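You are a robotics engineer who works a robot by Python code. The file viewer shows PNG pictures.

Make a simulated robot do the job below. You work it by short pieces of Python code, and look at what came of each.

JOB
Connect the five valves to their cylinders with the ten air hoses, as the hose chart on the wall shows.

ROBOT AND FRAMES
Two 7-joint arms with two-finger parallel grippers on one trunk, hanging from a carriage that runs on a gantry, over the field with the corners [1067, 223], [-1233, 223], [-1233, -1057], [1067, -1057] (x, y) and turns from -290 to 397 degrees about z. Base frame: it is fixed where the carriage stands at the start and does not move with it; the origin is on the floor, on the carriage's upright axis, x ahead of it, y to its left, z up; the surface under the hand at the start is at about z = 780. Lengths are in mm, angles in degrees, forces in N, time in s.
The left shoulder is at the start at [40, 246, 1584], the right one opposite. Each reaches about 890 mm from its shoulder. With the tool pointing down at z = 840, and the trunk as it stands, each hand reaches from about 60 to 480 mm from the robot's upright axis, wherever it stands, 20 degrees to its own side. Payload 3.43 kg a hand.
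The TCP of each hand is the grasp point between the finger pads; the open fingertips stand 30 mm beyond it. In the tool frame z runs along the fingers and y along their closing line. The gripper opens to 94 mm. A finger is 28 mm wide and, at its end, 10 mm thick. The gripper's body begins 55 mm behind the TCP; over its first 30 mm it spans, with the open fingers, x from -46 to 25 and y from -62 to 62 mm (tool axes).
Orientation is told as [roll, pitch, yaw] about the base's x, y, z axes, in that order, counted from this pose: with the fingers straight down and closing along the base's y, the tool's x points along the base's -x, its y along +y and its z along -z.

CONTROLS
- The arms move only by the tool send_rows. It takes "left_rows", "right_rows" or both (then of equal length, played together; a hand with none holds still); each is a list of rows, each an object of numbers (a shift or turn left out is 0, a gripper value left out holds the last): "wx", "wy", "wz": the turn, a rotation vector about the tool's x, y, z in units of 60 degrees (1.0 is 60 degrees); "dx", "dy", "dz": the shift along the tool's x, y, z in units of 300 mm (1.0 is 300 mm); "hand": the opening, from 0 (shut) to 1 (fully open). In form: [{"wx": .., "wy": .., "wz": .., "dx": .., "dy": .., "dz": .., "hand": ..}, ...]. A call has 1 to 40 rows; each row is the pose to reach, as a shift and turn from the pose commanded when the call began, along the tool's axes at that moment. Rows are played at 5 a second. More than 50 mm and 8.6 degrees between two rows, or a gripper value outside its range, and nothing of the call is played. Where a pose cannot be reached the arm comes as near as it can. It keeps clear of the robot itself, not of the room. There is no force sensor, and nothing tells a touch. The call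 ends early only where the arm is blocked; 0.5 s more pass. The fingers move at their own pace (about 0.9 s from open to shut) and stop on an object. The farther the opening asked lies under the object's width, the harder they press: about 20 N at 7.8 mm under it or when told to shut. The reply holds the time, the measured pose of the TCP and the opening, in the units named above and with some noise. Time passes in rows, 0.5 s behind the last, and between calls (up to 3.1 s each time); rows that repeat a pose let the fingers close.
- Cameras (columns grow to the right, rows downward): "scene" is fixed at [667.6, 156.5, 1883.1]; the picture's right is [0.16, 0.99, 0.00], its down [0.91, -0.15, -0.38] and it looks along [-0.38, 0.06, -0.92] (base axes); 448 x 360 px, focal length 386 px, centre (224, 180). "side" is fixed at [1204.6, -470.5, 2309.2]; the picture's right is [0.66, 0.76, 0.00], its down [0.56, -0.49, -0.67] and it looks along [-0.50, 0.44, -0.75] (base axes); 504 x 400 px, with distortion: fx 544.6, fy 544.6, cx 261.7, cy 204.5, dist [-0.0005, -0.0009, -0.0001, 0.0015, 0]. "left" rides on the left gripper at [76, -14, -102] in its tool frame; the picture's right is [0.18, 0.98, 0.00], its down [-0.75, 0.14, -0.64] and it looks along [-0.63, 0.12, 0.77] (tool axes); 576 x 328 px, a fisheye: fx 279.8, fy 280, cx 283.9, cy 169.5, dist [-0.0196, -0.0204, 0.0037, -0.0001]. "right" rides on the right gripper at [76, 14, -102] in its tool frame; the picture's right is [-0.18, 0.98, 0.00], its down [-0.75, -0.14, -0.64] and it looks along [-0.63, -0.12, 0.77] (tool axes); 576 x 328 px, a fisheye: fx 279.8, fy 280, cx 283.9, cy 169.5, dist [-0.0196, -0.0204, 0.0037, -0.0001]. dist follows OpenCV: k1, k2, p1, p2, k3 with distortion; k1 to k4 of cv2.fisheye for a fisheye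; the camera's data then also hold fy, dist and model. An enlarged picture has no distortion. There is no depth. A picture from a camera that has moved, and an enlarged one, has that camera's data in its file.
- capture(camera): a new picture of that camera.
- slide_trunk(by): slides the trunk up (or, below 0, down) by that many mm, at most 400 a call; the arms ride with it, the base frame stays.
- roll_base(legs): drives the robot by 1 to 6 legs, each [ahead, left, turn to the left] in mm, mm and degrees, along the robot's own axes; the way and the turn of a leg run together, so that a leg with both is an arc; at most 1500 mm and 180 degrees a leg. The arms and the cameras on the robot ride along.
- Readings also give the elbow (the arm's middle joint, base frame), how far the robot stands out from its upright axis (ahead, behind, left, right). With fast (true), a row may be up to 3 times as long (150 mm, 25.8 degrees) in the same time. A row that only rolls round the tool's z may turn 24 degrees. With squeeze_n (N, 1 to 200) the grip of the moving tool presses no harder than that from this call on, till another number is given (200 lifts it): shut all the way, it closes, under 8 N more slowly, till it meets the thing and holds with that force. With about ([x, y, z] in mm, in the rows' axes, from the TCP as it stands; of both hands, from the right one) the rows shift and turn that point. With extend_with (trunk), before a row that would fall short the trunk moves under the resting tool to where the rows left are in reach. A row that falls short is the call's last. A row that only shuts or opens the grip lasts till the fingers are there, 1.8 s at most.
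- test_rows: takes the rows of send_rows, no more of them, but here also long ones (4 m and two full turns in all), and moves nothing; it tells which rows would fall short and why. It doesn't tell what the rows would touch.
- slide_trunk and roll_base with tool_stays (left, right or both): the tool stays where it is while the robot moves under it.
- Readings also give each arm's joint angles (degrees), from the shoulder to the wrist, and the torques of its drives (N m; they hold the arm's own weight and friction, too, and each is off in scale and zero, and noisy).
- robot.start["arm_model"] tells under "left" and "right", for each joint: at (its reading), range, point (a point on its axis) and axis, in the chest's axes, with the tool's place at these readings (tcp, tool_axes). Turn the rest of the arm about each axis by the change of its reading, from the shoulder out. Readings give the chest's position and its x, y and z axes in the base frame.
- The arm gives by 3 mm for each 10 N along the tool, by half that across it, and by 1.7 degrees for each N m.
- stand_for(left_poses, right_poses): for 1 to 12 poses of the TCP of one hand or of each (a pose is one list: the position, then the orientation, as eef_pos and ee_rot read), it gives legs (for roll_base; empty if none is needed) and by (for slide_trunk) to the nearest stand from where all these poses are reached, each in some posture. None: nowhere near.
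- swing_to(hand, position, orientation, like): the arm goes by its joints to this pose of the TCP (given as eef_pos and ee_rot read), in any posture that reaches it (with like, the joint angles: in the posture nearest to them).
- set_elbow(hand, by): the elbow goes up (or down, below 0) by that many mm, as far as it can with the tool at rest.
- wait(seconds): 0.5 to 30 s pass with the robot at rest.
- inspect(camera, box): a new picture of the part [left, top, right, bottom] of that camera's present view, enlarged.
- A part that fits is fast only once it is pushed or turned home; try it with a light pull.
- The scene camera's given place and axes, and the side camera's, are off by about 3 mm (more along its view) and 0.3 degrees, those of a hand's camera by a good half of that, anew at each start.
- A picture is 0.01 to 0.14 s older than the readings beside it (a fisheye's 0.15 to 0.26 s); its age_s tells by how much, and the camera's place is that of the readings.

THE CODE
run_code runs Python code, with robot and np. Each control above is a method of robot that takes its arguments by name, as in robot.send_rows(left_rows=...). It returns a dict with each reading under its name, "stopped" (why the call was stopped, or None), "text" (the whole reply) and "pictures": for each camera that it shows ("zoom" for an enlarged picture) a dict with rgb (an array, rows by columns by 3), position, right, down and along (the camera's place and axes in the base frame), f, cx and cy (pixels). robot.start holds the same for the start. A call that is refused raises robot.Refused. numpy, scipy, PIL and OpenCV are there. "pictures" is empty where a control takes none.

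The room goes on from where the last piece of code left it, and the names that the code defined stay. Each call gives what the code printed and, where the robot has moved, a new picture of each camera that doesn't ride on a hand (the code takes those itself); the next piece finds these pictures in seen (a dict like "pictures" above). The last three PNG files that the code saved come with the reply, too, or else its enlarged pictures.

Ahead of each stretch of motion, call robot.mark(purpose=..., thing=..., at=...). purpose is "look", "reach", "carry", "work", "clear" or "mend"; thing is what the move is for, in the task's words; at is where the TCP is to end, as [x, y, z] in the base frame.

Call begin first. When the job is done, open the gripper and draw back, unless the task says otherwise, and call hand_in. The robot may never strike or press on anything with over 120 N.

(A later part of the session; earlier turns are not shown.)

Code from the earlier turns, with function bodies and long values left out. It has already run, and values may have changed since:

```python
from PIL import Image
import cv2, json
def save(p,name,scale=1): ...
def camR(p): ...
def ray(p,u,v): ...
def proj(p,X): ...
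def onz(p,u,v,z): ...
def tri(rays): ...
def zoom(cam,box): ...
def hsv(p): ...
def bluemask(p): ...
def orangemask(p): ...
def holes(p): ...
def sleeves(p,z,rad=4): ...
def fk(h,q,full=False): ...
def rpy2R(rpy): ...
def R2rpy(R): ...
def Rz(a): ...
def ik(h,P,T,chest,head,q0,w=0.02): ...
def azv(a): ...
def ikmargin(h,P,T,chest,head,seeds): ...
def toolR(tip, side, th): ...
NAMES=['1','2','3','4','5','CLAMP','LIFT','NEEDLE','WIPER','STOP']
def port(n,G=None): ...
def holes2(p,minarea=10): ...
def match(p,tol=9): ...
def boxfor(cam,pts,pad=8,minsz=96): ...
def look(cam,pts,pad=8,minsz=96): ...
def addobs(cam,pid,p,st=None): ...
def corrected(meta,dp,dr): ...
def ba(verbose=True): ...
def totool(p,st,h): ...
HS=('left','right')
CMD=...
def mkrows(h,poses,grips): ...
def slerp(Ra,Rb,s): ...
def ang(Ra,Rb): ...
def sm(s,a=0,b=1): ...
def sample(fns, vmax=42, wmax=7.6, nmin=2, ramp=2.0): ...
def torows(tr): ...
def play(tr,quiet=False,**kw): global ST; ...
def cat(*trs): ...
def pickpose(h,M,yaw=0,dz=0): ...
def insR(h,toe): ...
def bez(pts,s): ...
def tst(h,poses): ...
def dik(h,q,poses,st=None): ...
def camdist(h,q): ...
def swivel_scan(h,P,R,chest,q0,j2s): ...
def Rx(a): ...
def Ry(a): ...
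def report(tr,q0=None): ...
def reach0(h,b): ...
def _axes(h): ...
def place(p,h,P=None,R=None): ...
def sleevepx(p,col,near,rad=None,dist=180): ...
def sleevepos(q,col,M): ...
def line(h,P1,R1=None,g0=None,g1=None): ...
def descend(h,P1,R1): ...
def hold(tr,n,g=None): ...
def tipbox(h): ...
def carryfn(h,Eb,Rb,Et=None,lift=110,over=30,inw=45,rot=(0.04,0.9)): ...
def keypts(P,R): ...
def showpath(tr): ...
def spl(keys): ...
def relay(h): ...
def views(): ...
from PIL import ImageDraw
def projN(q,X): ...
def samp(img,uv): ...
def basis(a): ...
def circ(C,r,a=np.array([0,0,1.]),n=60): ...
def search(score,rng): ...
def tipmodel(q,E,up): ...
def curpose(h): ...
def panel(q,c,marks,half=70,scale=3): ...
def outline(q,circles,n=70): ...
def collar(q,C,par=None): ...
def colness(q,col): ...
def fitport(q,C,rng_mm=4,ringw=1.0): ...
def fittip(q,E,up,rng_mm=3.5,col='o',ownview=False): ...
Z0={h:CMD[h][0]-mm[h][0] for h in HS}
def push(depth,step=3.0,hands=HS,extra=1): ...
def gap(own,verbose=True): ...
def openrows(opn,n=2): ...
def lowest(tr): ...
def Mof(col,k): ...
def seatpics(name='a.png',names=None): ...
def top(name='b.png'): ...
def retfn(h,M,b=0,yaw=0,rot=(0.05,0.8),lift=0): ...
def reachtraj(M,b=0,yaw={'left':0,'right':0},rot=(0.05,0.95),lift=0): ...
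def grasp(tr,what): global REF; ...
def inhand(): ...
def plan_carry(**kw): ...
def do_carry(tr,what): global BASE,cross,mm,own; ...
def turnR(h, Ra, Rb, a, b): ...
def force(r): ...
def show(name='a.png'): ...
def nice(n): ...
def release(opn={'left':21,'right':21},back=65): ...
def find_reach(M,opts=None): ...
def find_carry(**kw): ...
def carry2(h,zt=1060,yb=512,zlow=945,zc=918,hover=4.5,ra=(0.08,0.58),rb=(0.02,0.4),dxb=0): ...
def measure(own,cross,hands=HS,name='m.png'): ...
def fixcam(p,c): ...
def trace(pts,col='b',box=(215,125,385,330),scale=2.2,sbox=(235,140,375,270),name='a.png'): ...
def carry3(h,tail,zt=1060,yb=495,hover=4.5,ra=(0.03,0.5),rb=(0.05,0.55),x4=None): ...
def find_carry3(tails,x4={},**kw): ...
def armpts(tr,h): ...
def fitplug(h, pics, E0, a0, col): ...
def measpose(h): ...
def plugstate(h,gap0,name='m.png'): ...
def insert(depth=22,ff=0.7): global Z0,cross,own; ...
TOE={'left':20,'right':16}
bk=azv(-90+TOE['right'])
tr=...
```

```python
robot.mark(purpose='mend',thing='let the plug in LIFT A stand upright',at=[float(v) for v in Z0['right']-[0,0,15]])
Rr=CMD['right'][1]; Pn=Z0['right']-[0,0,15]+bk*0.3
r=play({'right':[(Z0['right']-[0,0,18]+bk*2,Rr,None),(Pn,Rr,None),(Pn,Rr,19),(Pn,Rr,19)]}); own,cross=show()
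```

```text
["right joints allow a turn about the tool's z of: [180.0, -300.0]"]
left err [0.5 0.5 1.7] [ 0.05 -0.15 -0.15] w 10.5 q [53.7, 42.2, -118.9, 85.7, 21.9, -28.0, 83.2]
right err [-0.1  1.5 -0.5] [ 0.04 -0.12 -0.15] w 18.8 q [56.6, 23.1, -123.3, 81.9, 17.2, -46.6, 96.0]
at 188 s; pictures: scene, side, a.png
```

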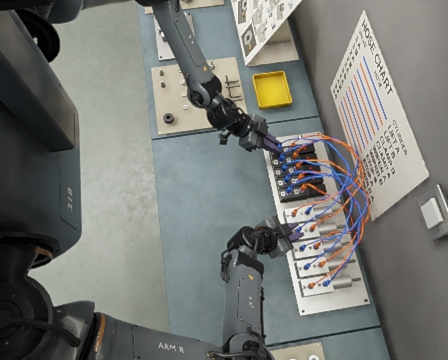

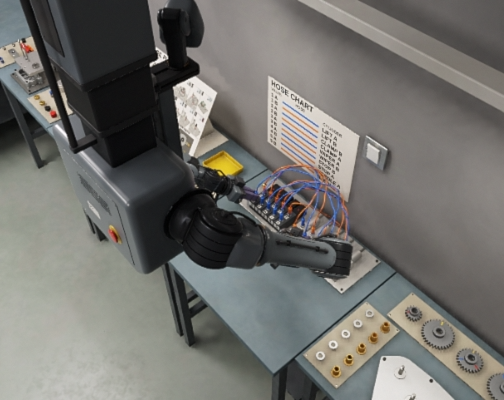

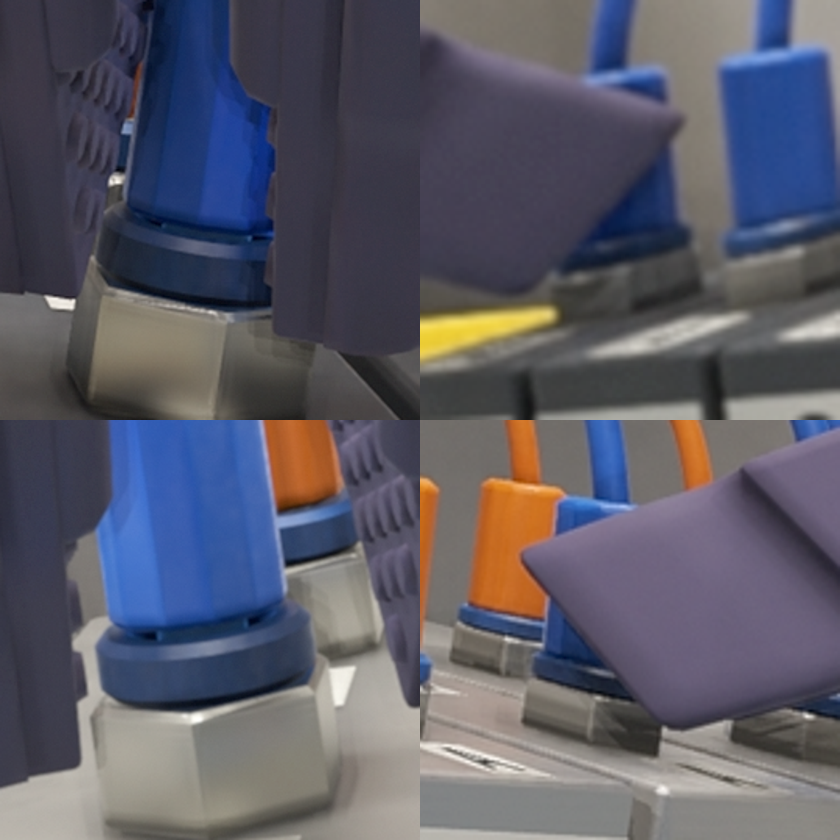

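```python
yv=Rr[:,1]; print(yv)
Z0['right']=Z0['right']+yv*0.8+bk*0.3-[0,0,1.0]
robot.mark(purpose='work',thing='push the plug home in LIFT A',at=[float(v) for v in Z0['right']-[0,0,14]])
Pn=Z0['right']-[0,0,14]
r=play({'right':[(Pn,Rr,19),(Pn,Rr,0),(Pn,Rr,None)]+[(Z0['right']-[0,0,d]+bk*b,Rr,None) for d,b in ((17,.4),(20,.9),(22,1.2),(22,1.2))]}); own,cross=show()
```

```text
[-0.96 -0.28 -0.  ]
["right joints allow a turn about the tool's z of: [180.0, -300.0]"]
left err [0.5 0.5 1.7] [ 0.07 -0.09 -0.08] w 10.5 q [53.7, 42.3, -119.0, 85.7, 22.0, -28.0, 83.2]
right err [0.  0.7 7. ] [ 1.09  0.18 -0.35] w 10.9 q [56.1, 22.6, -124.1, 81.3, 19.6, -46.8, 95.1]
at 190 s; pictures: scene, side, a.png
```

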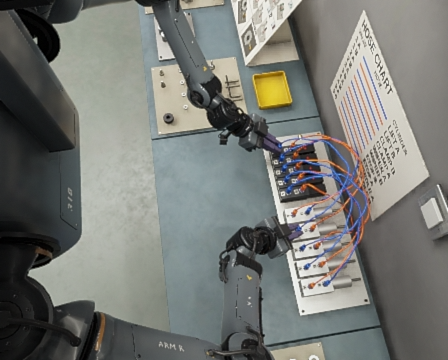

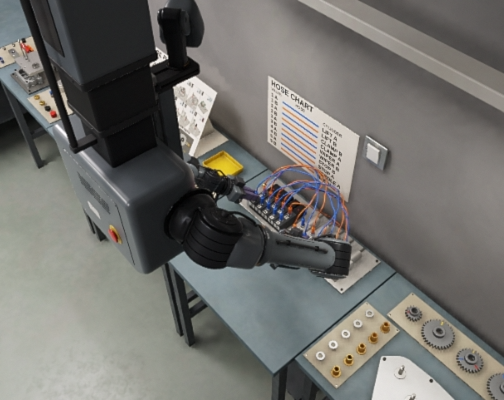

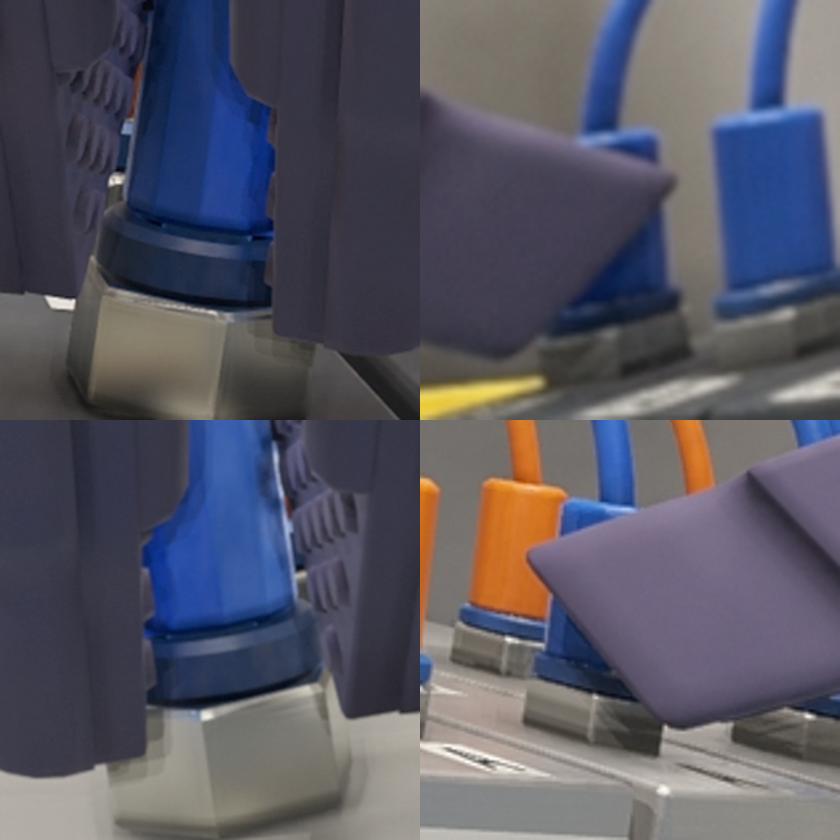

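```python
r=release({'left':20,'right':21},back=75)
def seatview(h,n,hf=13):
    C=port(n); p=look(h,[C+[0,0,4]],minsz=96); q=place(p,h,*curpose(h)); k=q['f']/((C-q['position'])@q['along'])
    im=Image.fromarray(np.ascontiguousarray(panel(q,projN(q,[C+[0,0,2]])[0],[],half=int(hf*k)))).resize((280,280),Image.LANCZOS); ImageDraw.Draw(im).text((4,4),n+' '+h,fill=(255,255,0)); return np.array(im)
save(np.vstack([np.hstack([seatview('left',n+s) for n in NAMES[:5]]) for s in 'BA']),'a.png')
save(np.vstack([np.hstack([seatview('right',n+s) for n in NAMES[5:]]) for s in 'BA']),'c.png')
top()
```

```text
["left joints allow a turn about the tool's z of: [260.0, -110.0]", "right joints allow a turn about the tool's z of: [180.0, -290.0]"]
left err [-0.   0.3  1.5] [ 0.05 -0.15 -0.25] w 19.6 q [56.8, 52.8, -122.8, 102.6, 26.7, -32.7, 76.2]
right err [-0.1  0.8 -1.7] [-0.1  -0.03 -0.1 ] w 20.4 q [58.6, 31.1, -125.6, 99.7, 26.5, -54.9, 85.7]
at 192 s; pictures: scene, side, a.png, c.png, b.png
```

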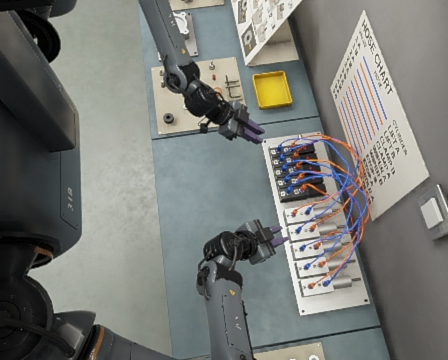

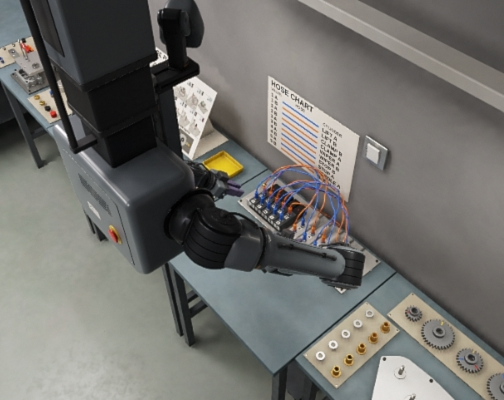

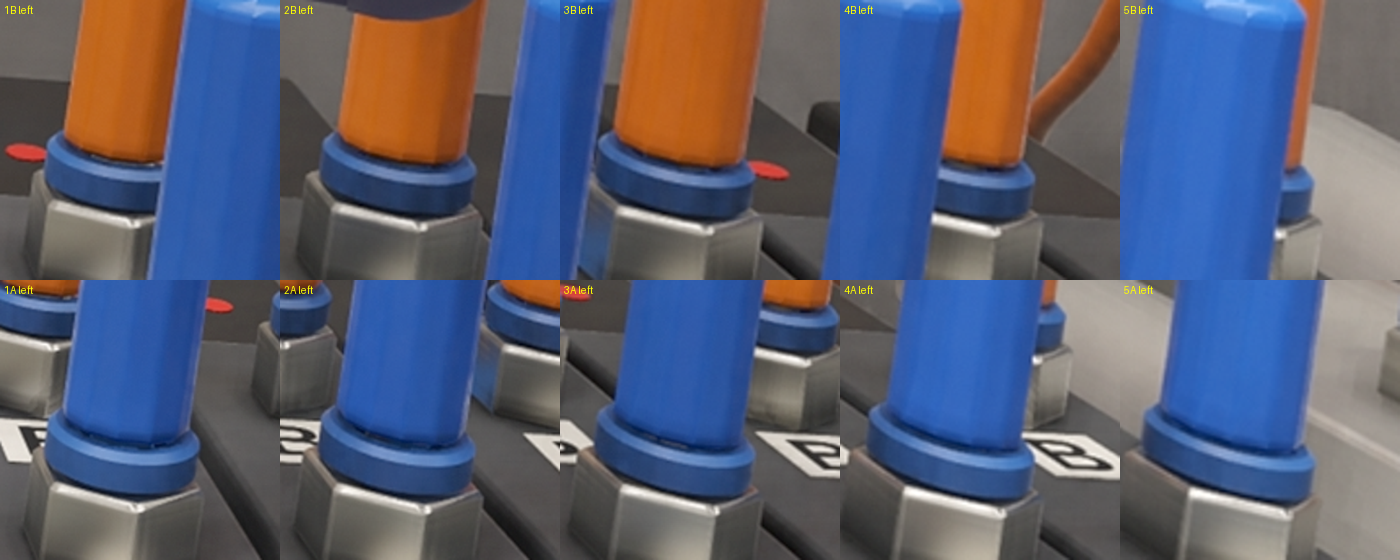

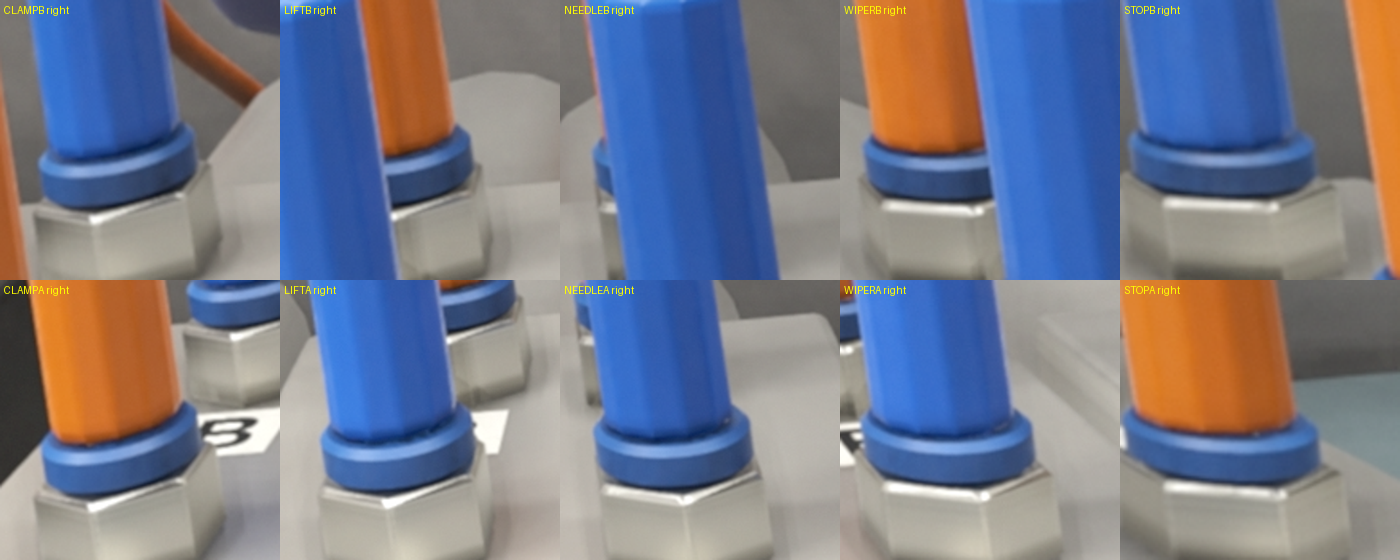

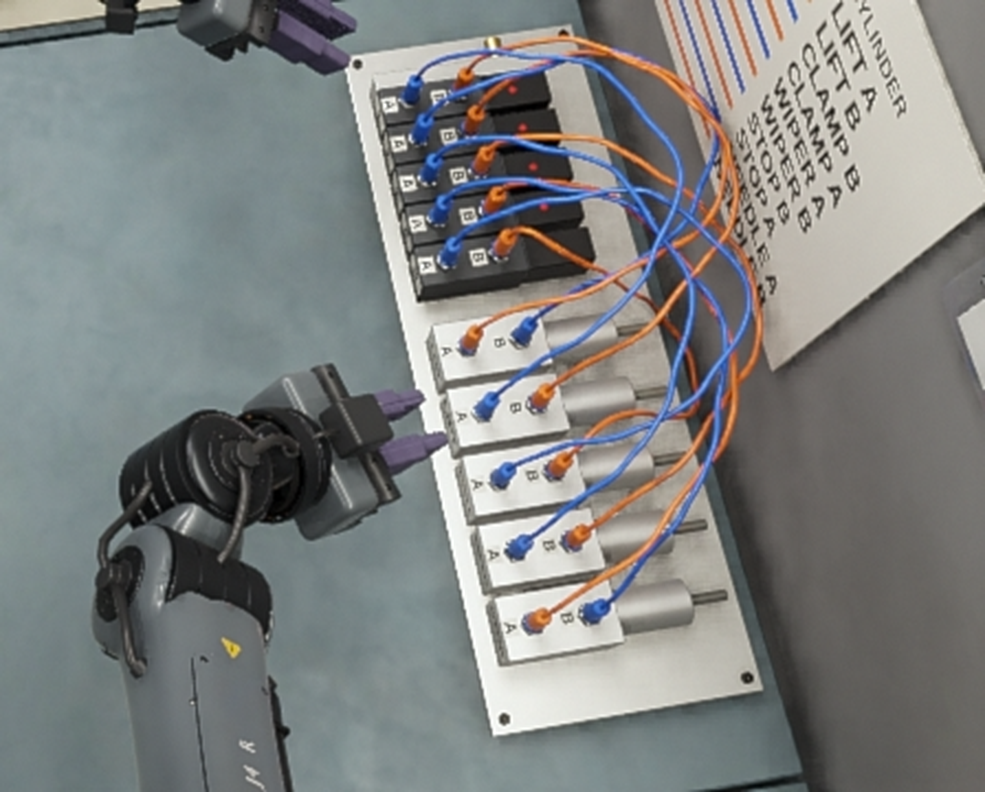

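```python
save(np.vstack([np.hstack([seatview('right',n) for n in ('3B','4B','5B','5A','4A')]),np.hstack([seatview('left',n) for n in ('CLAMPB','LIFTB','NEEDLEB','WIPERB','STOPB')])]),'a.png')
p=zoom('side',[245,180,329,247]); save(p,'b.png',2.2)
# rectified chart from the side camera
p=zoom('side',[262,74,358,204]); xs=np.arange(130,480,0.4); zs=np.arange(1290,880,-0.4); Xg,Zg=np.meshgrid(xs,zs)
uv=projN(p,np.c_[Xg.ravel(),np.full(Xg.size,582),Zg.ravel()]).reshape(*Xg.shape,2).astype(np.float32)
save(cv2.remap(p['rgb'],uv[...,0],uv[...,1],cv2.INTER_CUBIC),'c.png',0.8)
for h,ns in (('left',('1B','2B','3B','4B','5B','CLAMPA')),('right',('4B','5B','CLAMPA','LIFTB','NEEDLEB','WIPERB','STOPA'))):
    for n in ns:
        C=port(n); q=place(look(h,[C+[0,0,10]],minsz=96),h,*curpose(h)); k=q['f']/((C-q['position'])@q['along']); bl=colness(q,'b'); om=colness(q,'o'); Pc,Nc=collar(q,C)
        upv=(projN(q,[C+[0,0,1]])-projN(q,[C]))[0]; sel=Nc@upv<0.3*np.linalg.norm(upv); Pc,Nc=Pc[sel],Nc[sel]
        up=np.array([0,0,1.]); Pp,N=outline(q,[circ(C,5.3),circ(C+up*.7,5.9),circ(C+up*25.3,5.9),circ(C+up*26,5.3)],n=160); low=np.linalg.norm(Pp-projN(q,[C])[0],axis=1)<12*k; Pp,N=Pp[low],N[low]
        d1,s1=search(lambda D:(samp(om,Pp+D[:,None]-1.2*N)-samp(om,Pp+D[:,None]+1.2*N)).mean(1)+(samp(bl,Pc+D[:,None]-1.5*Nc)-samp(bl,Pc+D[:,None]+1.5*Nc)).mean(1),int(4*k))
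        g=np.arange(-1.2,1.21,.05); D=d1+g[:,None]*upv
        a=g[np.argmax((samp(om,Pp+D[:,None]-1.2*N)-samp(om,Pp+D[:,None]+1.2*N)).mean(1))]; b=g[np.argmax((samp(bl,Pc+D[:,None]-1.5*Nc)-samp(bl,Pc+D[:,None]+1.5*Nc)).mean(1))]
        print(h,n,'gap %.2f'%(a-b),'score %.2f'%s1)
```

```text
left 1B gap 0.25 score 1.00
left 2B gap 0.30 score 1.50
left 3B gap 0.35 score 1.32
left 4B gap 0.50 score 0.69
left 5B gap 0.45 score 0.45
left CLAMPA gap 0.20 score 1.60
right 4B gap 0.65 score 0.34
right 5B gap 0.35 score 1.38
right CLAMPA gap 0.40 score 1.18
right LIFTB gap 0.20 score 0.75
right NEEDLEB gap 0.00 score 0.33
right WIPERB gap 0.10 score 1.06
right STOPA gap 0.15 score 1.38
at 192 s; pictures: a.png, b.png, c.png
```

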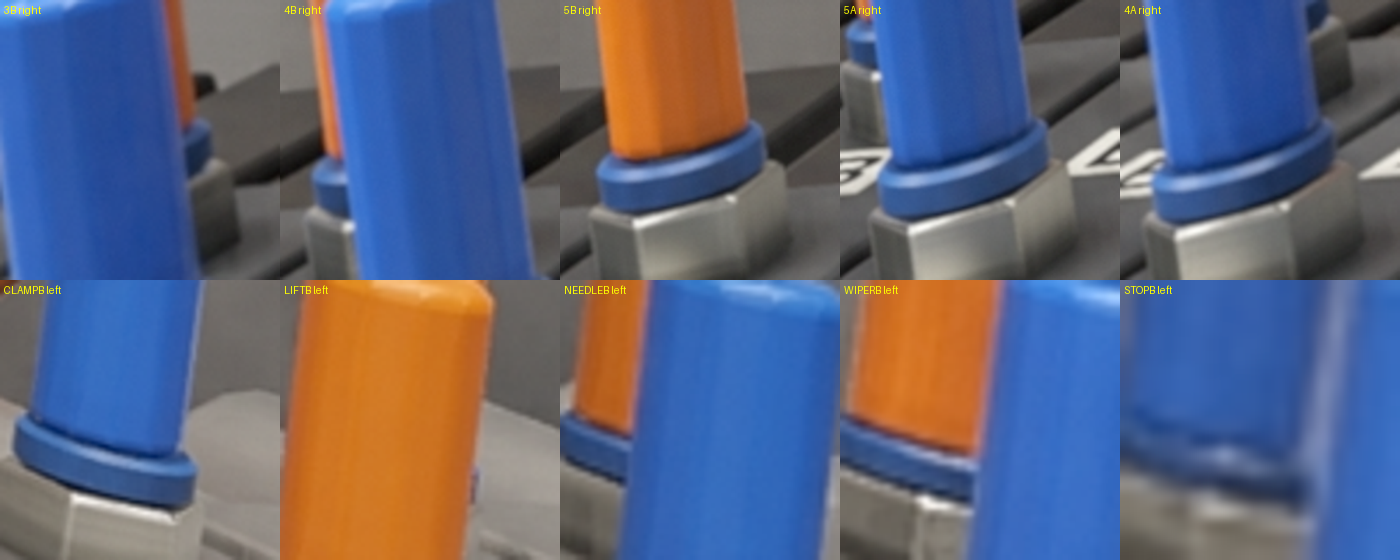

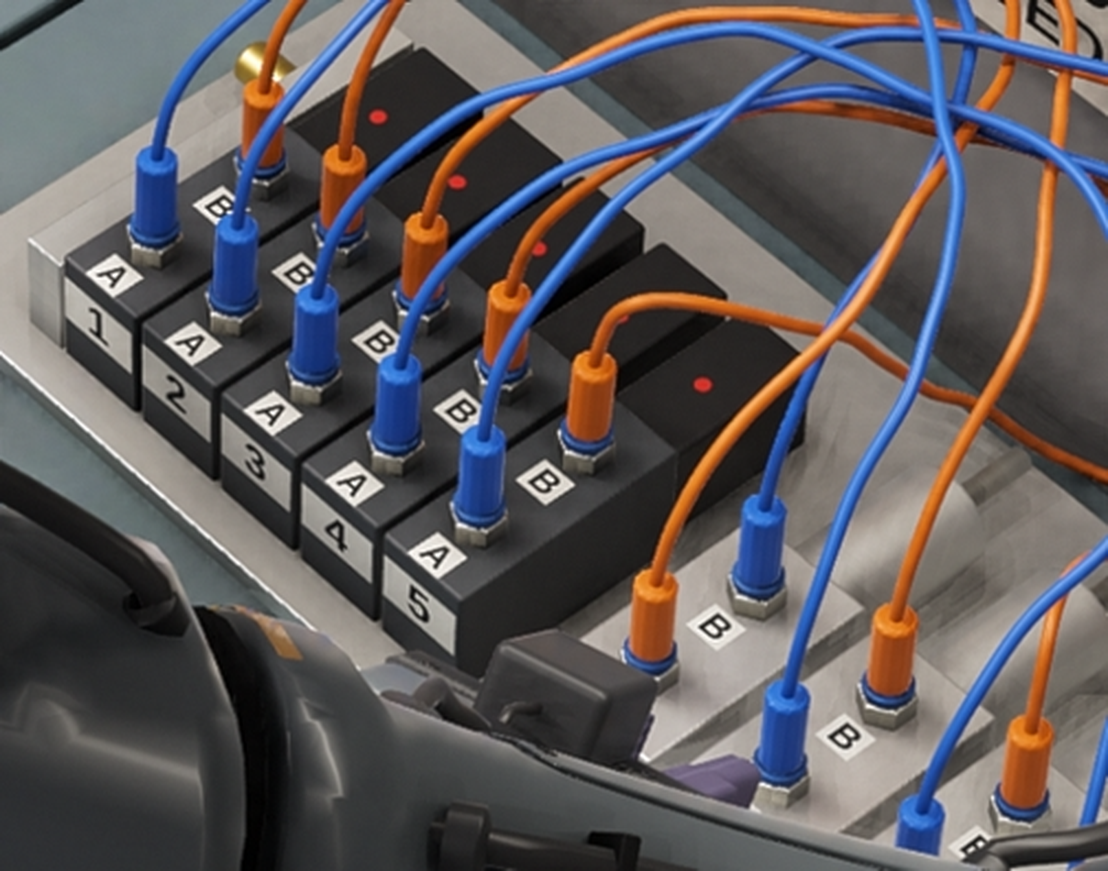

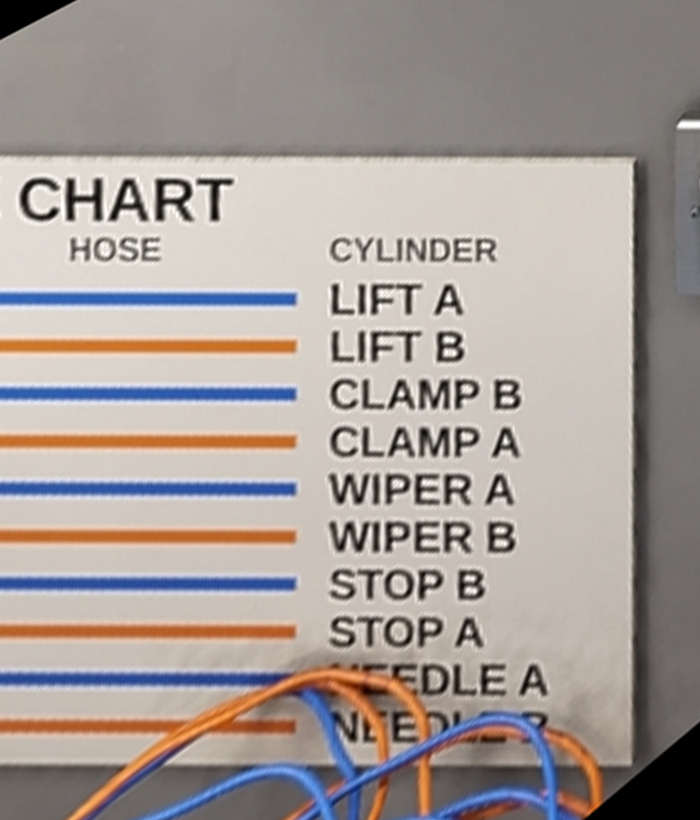

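```python
fn={}
for h in HS:
    P0,R=CMD[h]; P1=P0-R[:,2]*110+[0,-10,20]
    fn[h]=(lambda P0,P1,R:(lambda s:(P0+(P1-P0)*s,R,21+73*sm(s,0.15,0.9))))(P0,P1,R)
tr=sample(fn,vmax=30); t_=robot.test_rows(**torows(tr))['text']; print(t_)
if 'every row' in t_:
    robot.mark(purpose='clear',thing='the connected hoses',at=[float(v) for v in tr['left'][-1][0]])
    r=play(tr)
save(zoom('scene',[245,120,385,320]),'a.png',2.2)
p=robot.capture(camera='right')['pictures']['right']; save(p['rgb'][::-1,::-1].copy(),'b.png',2)
```

```text
every row is in reach
["left joints allow a turn about the tool's z of: [230.0, -110.0]", "right joints allow a turn about the tool's z of: [190.0, -230.0]"]
left err [ 0.9 -0.1  0.5] [-0.09  0.03 -0.  ] w 93.6 q [57.2, 72.9, -124.6, 128.1, 32.2, -35.2, 60.0]
right err [ 1.2 -0.6 -0.1] [-0.31 -0.02  0.08] w 94.0 q [49.6, 41.6, -123.5, 125.0, 63.4, -61.2, 41.0]
at 194 s; pictures: scene, side, a.png, b.png
```

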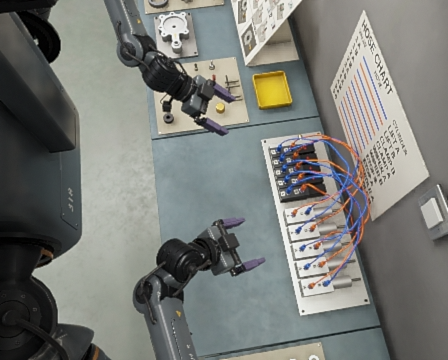

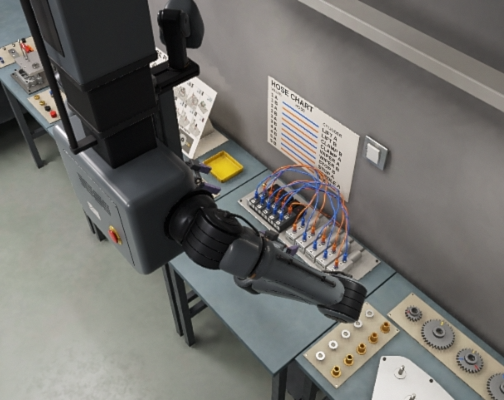

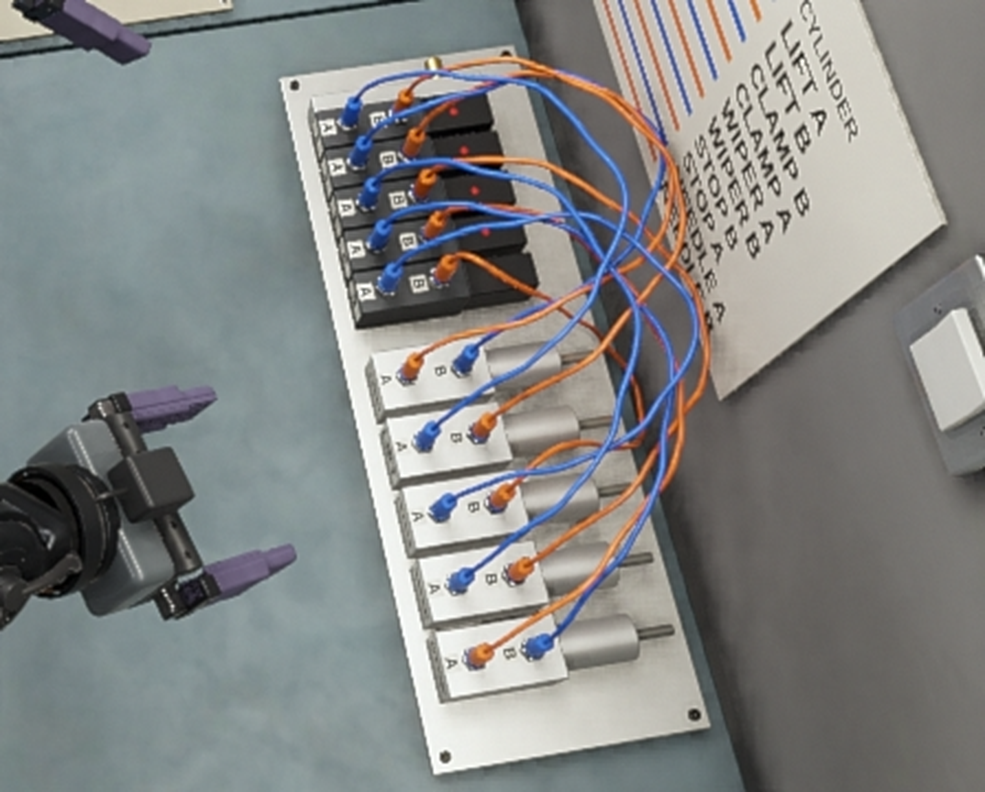

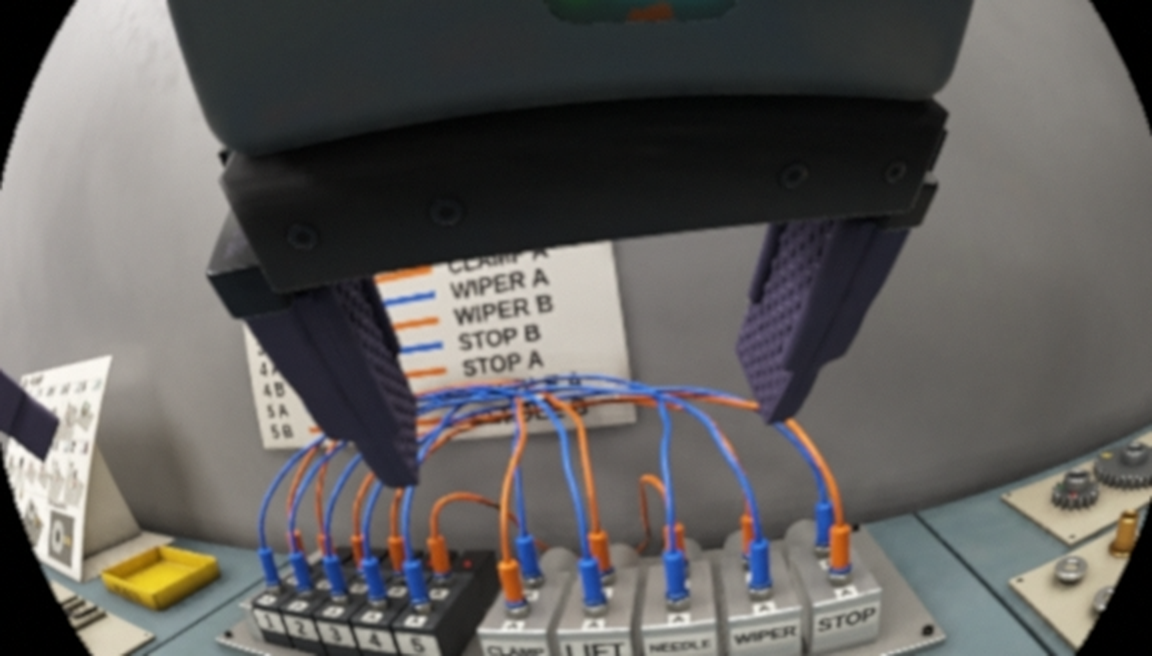

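Request:
hand_in()

```text
Handed in.
```

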